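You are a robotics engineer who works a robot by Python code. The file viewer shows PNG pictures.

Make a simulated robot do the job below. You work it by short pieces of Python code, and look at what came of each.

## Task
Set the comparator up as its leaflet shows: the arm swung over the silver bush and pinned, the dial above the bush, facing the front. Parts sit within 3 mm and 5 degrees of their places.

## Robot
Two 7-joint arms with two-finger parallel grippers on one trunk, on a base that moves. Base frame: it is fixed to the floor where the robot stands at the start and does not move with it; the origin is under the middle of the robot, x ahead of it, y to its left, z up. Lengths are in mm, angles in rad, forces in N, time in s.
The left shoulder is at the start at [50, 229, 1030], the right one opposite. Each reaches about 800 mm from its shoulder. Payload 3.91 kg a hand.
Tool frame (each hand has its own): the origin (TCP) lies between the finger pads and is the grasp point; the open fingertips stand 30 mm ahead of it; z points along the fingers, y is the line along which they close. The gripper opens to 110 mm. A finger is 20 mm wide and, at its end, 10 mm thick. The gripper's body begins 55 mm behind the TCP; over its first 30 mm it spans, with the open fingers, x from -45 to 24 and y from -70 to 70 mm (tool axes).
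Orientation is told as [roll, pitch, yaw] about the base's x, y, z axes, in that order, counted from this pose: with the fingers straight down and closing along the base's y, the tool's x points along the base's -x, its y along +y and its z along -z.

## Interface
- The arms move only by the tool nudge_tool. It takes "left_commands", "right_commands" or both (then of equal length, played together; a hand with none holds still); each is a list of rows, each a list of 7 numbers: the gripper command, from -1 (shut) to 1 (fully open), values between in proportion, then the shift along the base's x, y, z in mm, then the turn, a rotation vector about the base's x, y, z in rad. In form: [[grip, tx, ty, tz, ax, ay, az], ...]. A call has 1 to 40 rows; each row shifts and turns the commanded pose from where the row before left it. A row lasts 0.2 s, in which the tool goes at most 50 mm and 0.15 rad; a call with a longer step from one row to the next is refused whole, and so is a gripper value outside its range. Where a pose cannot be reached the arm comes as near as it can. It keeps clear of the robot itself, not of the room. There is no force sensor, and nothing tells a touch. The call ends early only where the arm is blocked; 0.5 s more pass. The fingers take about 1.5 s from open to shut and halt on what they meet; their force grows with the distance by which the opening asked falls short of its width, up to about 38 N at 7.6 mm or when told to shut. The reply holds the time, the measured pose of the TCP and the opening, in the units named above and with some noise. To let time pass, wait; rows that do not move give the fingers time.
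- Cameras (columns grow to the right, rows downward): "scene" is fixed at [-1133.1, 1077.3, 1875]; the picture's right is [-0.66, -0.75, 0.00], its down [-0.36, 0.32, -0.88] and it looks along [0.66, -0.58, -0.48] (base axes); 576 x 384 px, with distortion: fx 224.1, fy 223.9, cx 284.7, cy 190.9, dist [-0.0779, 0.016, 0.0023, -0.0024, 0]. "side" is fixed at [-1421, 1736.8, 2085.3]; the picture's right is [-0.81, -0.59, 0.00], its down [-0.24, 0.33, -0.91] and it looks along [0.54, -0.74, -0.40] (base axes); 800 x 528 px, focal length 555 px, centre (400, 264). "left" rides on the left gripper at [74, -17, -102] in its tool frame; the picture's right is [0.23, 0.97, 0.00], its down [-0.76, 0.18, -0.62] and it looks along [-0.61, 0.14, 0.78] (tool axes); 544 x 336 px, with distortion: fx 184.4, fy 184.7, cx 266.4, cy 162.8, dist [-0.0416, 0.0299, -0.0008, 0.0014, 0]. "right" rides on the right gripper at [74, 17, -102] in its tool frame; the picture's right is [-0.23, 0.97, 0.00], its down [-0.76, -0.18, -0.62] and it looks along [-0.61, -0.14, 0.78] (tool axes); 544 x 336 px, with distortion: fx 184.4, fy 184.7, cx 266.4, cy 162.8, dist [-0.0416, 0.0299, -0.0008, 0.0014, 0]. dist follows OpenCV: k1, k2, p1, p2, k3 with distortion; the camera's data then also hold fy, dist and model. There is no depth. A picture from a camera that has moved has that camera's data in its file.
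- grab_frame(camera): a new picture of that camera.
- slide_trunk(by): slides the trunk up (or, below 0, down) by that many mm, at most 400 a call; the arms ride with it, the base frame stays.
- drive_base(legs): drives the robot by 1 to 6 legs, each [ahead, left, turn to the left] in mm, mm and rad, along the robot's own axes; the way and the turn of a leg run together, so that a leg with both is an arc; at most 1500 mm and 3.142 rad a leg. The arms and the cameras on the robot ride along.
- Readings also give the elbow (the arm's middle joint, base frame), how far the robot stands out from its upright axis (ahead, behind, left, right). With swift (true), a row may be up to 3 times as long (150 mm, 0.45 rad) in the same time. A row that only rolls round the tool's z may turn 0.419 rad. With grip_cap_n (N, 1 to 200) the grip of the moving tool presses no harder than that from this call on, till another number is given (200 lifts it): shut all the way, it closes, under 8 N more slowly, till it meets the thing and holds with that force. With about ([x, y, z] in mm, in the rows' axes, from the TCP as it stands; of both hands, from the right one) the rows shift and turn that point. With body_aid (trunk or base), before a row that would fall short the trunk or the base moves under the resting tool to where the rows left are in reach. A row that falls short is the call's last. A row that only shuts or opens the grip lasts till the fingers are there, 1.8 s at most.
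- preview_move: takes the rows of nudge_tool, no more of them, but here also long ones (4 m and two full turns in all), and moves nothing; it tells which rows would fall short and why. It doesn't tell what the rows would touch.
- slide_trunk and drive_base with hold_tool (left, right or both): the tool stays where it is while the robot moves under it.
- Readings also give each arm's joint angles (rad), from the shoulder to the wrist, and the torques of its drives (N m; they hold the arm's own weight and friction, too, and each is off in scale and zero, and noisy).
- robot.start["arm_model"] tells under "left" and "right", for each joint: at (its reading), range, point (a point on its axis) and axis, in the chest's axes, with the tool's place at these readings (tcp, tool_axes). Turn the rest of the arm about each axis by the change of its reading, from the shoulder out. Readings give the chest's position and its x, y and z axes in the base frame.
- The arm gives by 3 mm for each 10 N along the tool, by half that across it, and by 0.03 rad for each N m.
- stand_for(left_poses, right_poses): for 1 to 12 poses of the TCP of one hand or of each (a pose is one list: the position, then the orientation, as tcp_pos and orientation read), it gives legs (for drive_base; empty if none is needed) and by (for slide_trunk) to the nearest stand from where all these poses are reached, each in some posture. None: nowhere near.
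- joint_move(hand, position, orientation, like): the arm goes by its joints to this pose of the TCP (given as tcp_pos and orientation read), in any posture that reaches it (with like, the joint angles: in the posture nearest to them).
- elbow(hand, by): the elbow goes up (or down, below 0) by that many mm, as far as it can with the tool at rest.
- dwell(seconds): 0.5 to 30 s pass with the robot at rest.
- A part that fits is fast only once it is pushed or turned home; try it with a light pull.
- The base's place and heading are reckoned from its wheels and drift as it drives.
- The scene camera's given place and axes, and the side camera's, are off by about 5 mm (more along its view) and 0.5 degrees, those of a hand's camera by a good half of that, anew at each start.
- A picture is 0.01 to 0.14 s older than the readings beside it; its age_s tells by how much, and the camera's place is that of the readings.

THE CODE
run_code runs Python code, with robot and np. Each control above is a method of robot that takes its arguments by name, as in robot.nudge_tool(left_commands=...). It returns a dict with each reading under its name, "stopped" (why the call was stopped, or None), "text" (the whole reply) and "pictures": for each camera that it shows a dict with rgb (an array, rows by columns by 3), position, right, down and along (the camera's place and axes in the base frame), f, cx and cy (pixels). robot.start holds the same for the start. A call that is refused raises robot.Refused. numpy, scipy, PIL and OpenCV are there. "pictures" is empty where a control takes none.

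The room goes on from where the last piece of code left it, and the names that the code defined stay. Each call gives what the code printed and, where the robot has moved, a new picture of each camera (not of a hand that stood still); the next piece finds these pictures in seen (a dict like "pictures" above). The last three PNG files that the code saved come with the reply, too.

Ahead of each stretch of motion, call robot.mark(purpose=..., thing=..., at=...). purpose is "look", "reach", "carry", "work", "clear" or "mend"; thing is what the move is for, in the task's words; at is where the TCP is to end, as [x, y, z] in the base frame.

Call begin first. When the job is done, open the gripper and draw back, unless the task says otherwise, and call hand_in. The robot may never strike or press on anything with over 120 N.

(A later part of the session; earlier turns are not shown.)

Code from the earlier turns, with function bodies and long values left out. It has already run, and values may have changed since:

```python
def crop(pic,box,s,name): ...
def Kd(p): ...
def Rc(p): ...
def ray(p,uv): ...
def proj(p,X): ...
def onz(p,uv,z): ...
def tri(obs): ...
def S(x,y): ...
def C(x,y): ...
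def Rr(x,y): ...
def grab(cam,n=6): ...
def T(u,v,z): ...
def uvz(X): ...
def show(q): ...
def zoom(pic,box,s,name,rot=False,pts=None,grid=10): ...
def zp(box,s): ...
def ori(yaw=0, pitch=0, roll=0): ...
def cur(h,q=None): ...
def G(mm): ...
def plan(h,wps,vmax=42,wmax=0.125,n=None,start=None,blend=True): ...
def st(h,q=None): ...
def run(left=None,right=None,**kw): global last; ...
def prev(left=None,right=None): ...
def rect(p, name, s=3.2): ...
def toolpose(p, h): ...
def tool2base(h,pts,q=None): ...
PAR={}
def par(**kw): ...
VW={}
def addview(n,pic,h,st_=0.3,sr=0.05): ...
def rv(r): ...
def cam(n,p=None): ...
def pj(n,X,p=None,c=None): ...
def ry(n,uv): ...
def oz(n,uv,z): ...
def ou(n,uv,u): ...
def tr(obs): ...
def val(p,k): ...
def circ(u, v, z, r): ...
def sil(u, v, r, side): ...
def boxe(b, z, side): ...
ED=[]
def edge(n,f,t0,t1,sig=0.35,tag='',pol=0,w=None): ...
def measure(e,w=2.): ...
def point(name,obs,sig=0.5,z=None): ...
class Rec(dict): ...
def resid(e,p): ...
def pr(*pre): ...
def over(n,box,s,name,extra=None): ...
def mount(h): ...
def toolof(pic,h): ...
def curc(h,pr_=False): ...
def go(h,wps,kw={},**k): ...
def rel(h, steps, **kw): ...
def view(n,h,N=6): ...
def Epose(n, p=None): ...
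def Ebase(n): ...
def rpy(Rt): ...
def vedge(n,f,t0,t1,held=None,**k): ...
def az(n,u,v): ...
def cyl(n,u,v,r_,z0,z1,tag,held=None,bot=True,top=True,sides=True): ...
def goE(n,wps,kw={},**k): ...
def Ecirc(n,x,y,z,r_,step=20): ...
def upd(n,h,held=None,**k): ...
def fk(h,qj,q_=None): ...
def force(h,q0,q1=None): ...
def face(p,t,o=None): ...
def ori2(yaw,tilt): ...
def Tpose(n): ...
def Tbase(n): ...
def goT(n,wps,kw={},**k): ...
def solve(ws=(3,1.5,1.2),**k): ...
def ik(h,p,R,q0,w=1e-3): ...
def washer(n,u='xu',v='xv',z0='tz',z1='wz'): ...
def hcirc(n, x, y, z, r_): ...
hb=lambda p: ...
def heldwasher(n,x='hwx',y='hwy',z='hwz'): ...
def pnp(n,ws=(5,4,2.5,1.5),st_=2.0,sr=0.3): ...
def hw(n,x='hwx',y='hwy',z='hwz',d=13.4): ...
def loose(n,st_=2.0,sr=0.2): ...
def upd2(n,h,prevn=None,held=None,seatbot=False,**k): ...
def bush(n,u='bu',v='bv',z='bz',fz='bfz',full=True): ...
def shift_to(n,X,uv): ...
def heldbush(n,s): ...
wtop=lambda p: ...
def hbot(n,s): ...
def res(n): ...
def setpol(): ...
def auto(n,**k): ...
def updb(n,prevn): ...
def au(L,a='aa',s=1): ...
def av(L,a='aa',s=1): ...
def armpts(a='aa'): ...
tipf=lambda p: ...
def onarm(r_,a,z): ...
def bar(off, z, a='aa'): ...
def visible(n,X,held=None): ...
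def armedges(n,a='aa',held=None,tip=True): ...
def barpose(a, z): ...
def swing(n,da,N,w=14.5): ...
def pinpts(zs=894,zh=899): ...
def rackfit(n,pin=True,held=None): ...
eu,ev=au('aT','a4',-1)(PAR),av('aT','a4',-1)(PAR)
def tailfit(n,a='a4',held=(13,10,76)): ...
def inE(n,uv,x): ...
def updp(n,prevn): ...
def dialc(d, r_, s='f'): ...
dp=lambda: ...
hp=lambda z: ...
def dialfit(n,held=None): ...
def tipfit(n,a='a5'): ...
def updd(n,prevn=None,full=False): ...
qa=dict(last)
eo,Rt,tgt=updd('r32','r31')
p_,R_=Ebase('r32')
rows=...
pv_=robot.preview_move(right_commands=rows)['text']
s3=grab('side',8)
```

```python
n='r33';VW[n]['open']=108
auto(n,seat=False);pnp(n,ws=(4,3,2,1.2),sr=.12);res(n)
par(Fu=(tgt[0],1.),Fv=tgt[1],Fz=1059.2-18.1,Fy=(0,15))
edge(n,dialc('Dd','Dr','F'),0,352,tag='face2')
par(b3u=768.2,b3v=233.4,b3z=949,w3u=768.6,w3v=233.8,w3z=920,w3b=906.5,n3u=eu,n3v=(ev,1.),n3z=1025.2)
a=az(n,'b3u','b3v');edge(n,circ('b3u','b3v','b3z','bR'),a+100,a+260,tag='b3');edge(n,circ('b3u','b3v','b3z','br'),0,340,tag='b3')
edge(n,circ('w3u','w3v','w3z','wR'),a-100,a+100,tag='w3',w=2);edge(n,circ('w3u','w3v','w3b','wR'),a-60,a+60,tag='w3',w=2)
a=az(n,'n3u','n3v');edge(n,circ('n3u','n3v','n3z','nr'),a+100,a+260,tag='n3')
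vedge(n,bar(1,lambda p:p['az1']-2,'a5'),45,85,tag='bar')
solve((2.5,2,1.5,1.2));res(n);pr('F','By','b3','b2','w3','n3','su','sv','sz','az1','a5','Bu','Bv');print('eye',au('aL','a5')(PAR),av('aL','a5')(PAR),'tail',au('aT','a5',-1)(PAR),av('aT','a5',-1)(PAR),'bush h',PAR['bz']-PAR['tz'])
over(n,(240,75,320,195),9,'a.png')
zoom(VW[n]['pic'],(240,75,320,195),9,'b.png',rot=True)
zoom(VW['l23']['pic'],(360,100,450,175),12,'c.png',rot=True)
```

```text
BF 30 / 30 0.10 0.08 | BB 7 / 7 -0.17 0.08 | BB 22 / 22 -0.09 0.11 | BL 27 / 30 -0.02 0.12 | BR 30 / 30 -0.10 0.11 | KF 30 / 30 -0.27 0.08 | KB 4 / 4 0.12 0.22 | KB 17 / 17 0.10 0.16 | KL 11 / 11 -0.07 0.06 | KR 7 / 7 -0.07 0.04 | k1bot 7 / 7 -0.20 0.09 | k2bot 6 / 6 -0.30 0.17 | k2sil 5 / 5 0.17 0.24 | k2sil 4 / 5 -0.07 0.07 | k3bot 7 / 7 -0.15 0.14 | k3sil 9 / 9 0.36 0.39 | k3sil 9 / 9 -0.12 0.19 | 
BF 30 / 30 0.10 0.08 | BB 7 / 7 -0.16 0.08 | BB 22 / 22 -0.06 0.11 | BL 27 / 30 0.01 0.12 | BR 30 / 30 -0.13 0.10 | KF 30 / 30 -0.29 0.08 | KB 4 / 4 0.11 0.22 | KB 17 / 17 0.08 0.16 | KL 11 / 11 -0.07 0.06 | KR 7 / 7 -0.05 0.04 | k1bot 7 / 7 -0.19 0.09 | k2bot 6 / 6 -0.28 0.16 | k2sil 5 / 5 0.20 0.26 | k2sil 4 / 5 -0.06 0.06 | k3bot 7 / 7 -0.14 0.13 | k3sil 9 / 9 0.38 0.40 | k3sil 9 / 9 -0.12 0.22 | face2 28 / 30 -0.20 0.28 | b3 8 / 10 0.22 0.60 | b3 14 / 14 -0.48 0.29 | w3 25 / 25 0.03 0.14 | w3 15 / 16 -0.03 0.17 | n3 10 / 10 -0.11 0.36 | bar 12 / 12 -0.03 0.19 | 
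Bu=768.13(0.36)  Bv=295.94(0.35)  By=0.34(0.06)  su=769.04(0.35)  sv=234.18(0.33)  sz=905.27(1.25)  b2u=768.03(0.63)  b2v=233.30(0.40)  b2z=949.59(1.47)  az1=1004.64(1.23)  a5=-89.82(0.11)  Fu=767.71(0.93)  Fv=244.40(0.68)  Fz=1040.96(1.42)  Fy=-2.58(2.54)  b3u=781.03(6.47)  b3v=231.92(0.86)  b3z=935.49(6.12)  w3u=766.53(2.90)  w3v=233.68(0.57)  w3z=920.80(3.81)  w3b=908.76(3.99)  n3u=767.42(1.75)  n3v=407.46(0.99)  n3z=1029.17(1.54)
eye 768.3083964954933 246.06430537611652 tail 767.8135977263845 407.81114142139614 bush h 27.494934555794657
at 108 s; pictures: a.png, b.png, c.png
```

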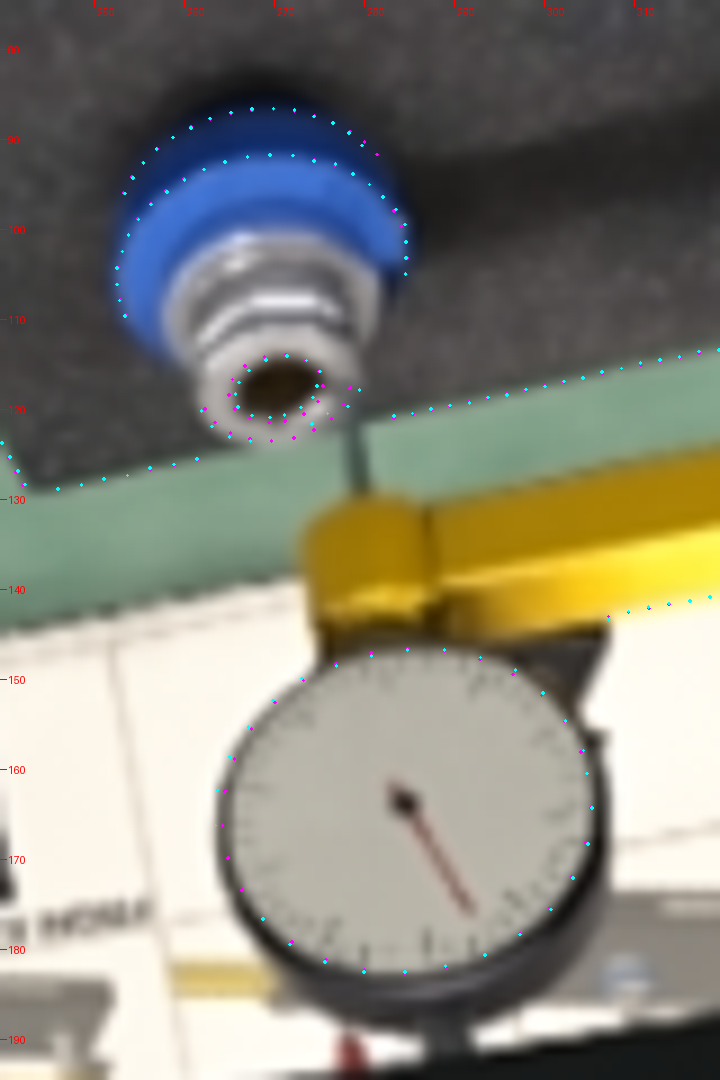

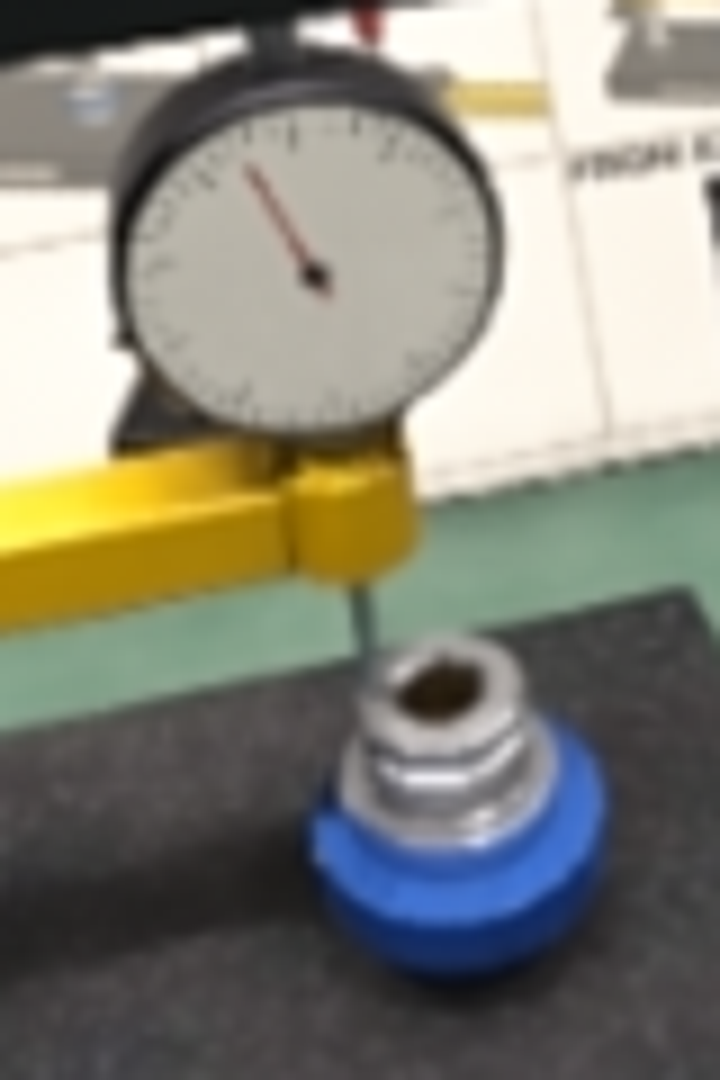

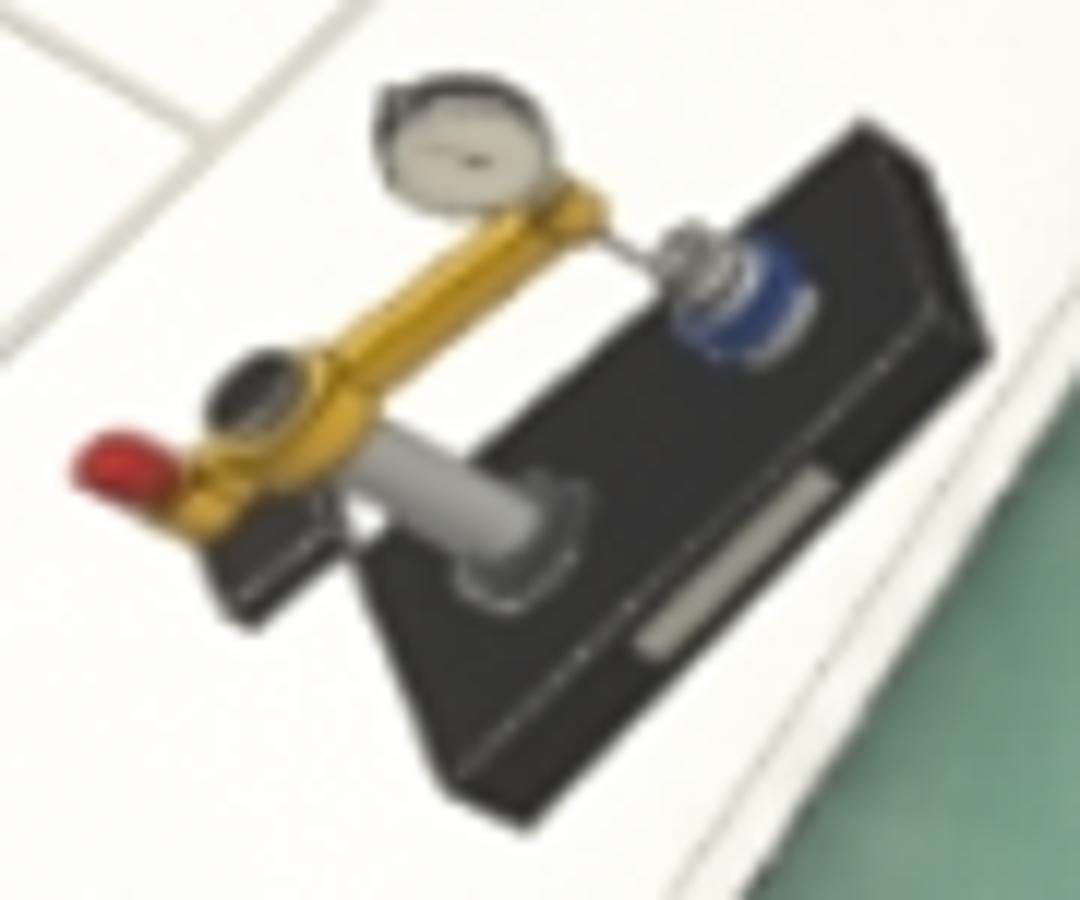

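```python
ED[:]=[e for e in ED if e['tag'] not in('b3','n3')]
PAR['Fy']=0;PAR['Fv']=245
edge(n,dialc('Db','DR','F'),20,75,tag='back2',sig=.25);edge(n,dialc('Db','DR','F'),108,155,tag='back2',sig=.25)
solve((2,1.5,1.2));pr('F','By')
for e in ED[-2:]: print(resid(e,PAR)[e['ok']].round(2))
kn=np.array([[PAR['Fu'],PAR['Fv'],PAR['Fz']+z] for z in (29,32,35)])
over(n,(250,135,320,200),14,'a.png',extra=kn)
hp2=np.vstack([circ(eu,407.6,z,r_)(PAR,np.arange(0,360,12)) for z,r_ in ((1026.5,10.45),(1004.6,12.1))])
over(n,(380,85,440,150),14,'b.png',extra=hp2)
st('left');st('right')
```

```text
By=0.35(0.06)  Fu=768.19(0.89)  Fv=245.43(0.48)  Fz=1040.68(1.33)  Fy=1.04(1.41)
[ 0.21  0.02  0.08 -0.01  0.04 -0.05 -0.4  -0.07  0.05]
[ 0.07  0.1  -0.   -0.14 -0.38 -0.01  0.88  0.41]
left t 107.7 uvz [ 720.6  670.8 1105.3] rpy(table) [ -0.06  -0.06 -70.16] open 41.9 stopped None 
   q [1.862, 1.293, -1.698, 1.915, 1.698, -1.686, -0.613] tau [11.56, -2.38, 4.68, -0.7, -0.01, -0.07, 0.01]
right t 107.7 uvz [ 657.6  238.3 1089.3] rpy(table) [  0.11 -21.89   0.25] open 108.4 stopped None 
   q [2.089, 0.454, -1.885, 2.356, -1.667, 1.304, -1.239] tau [10.68, -0.85, 4.78, -2.04, -0.2, 0.25, -0.03]
at 108 s; pictures: a.png, b.png
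```

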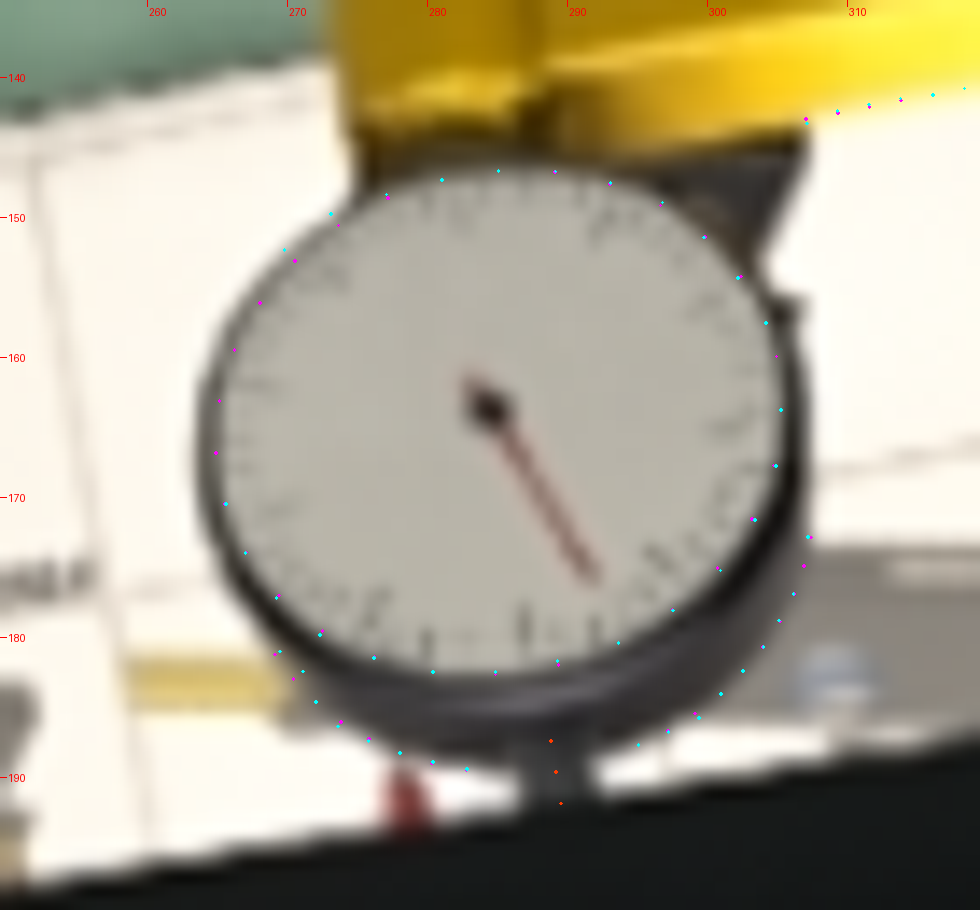

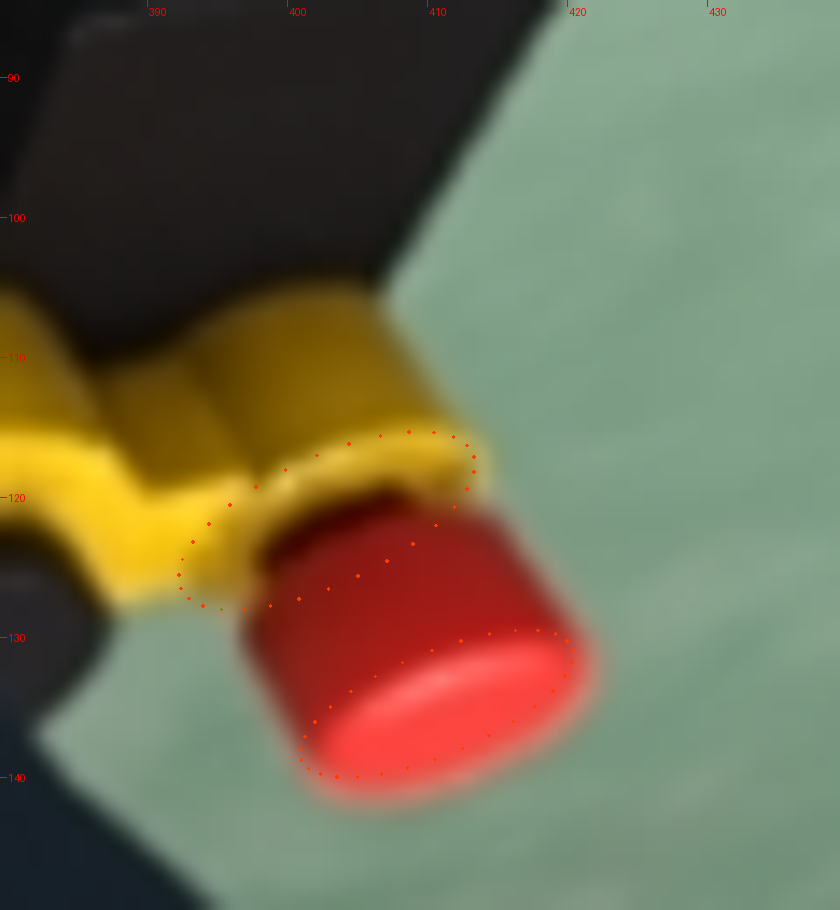

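Request:
hand_in()

```text
Handed in.
```

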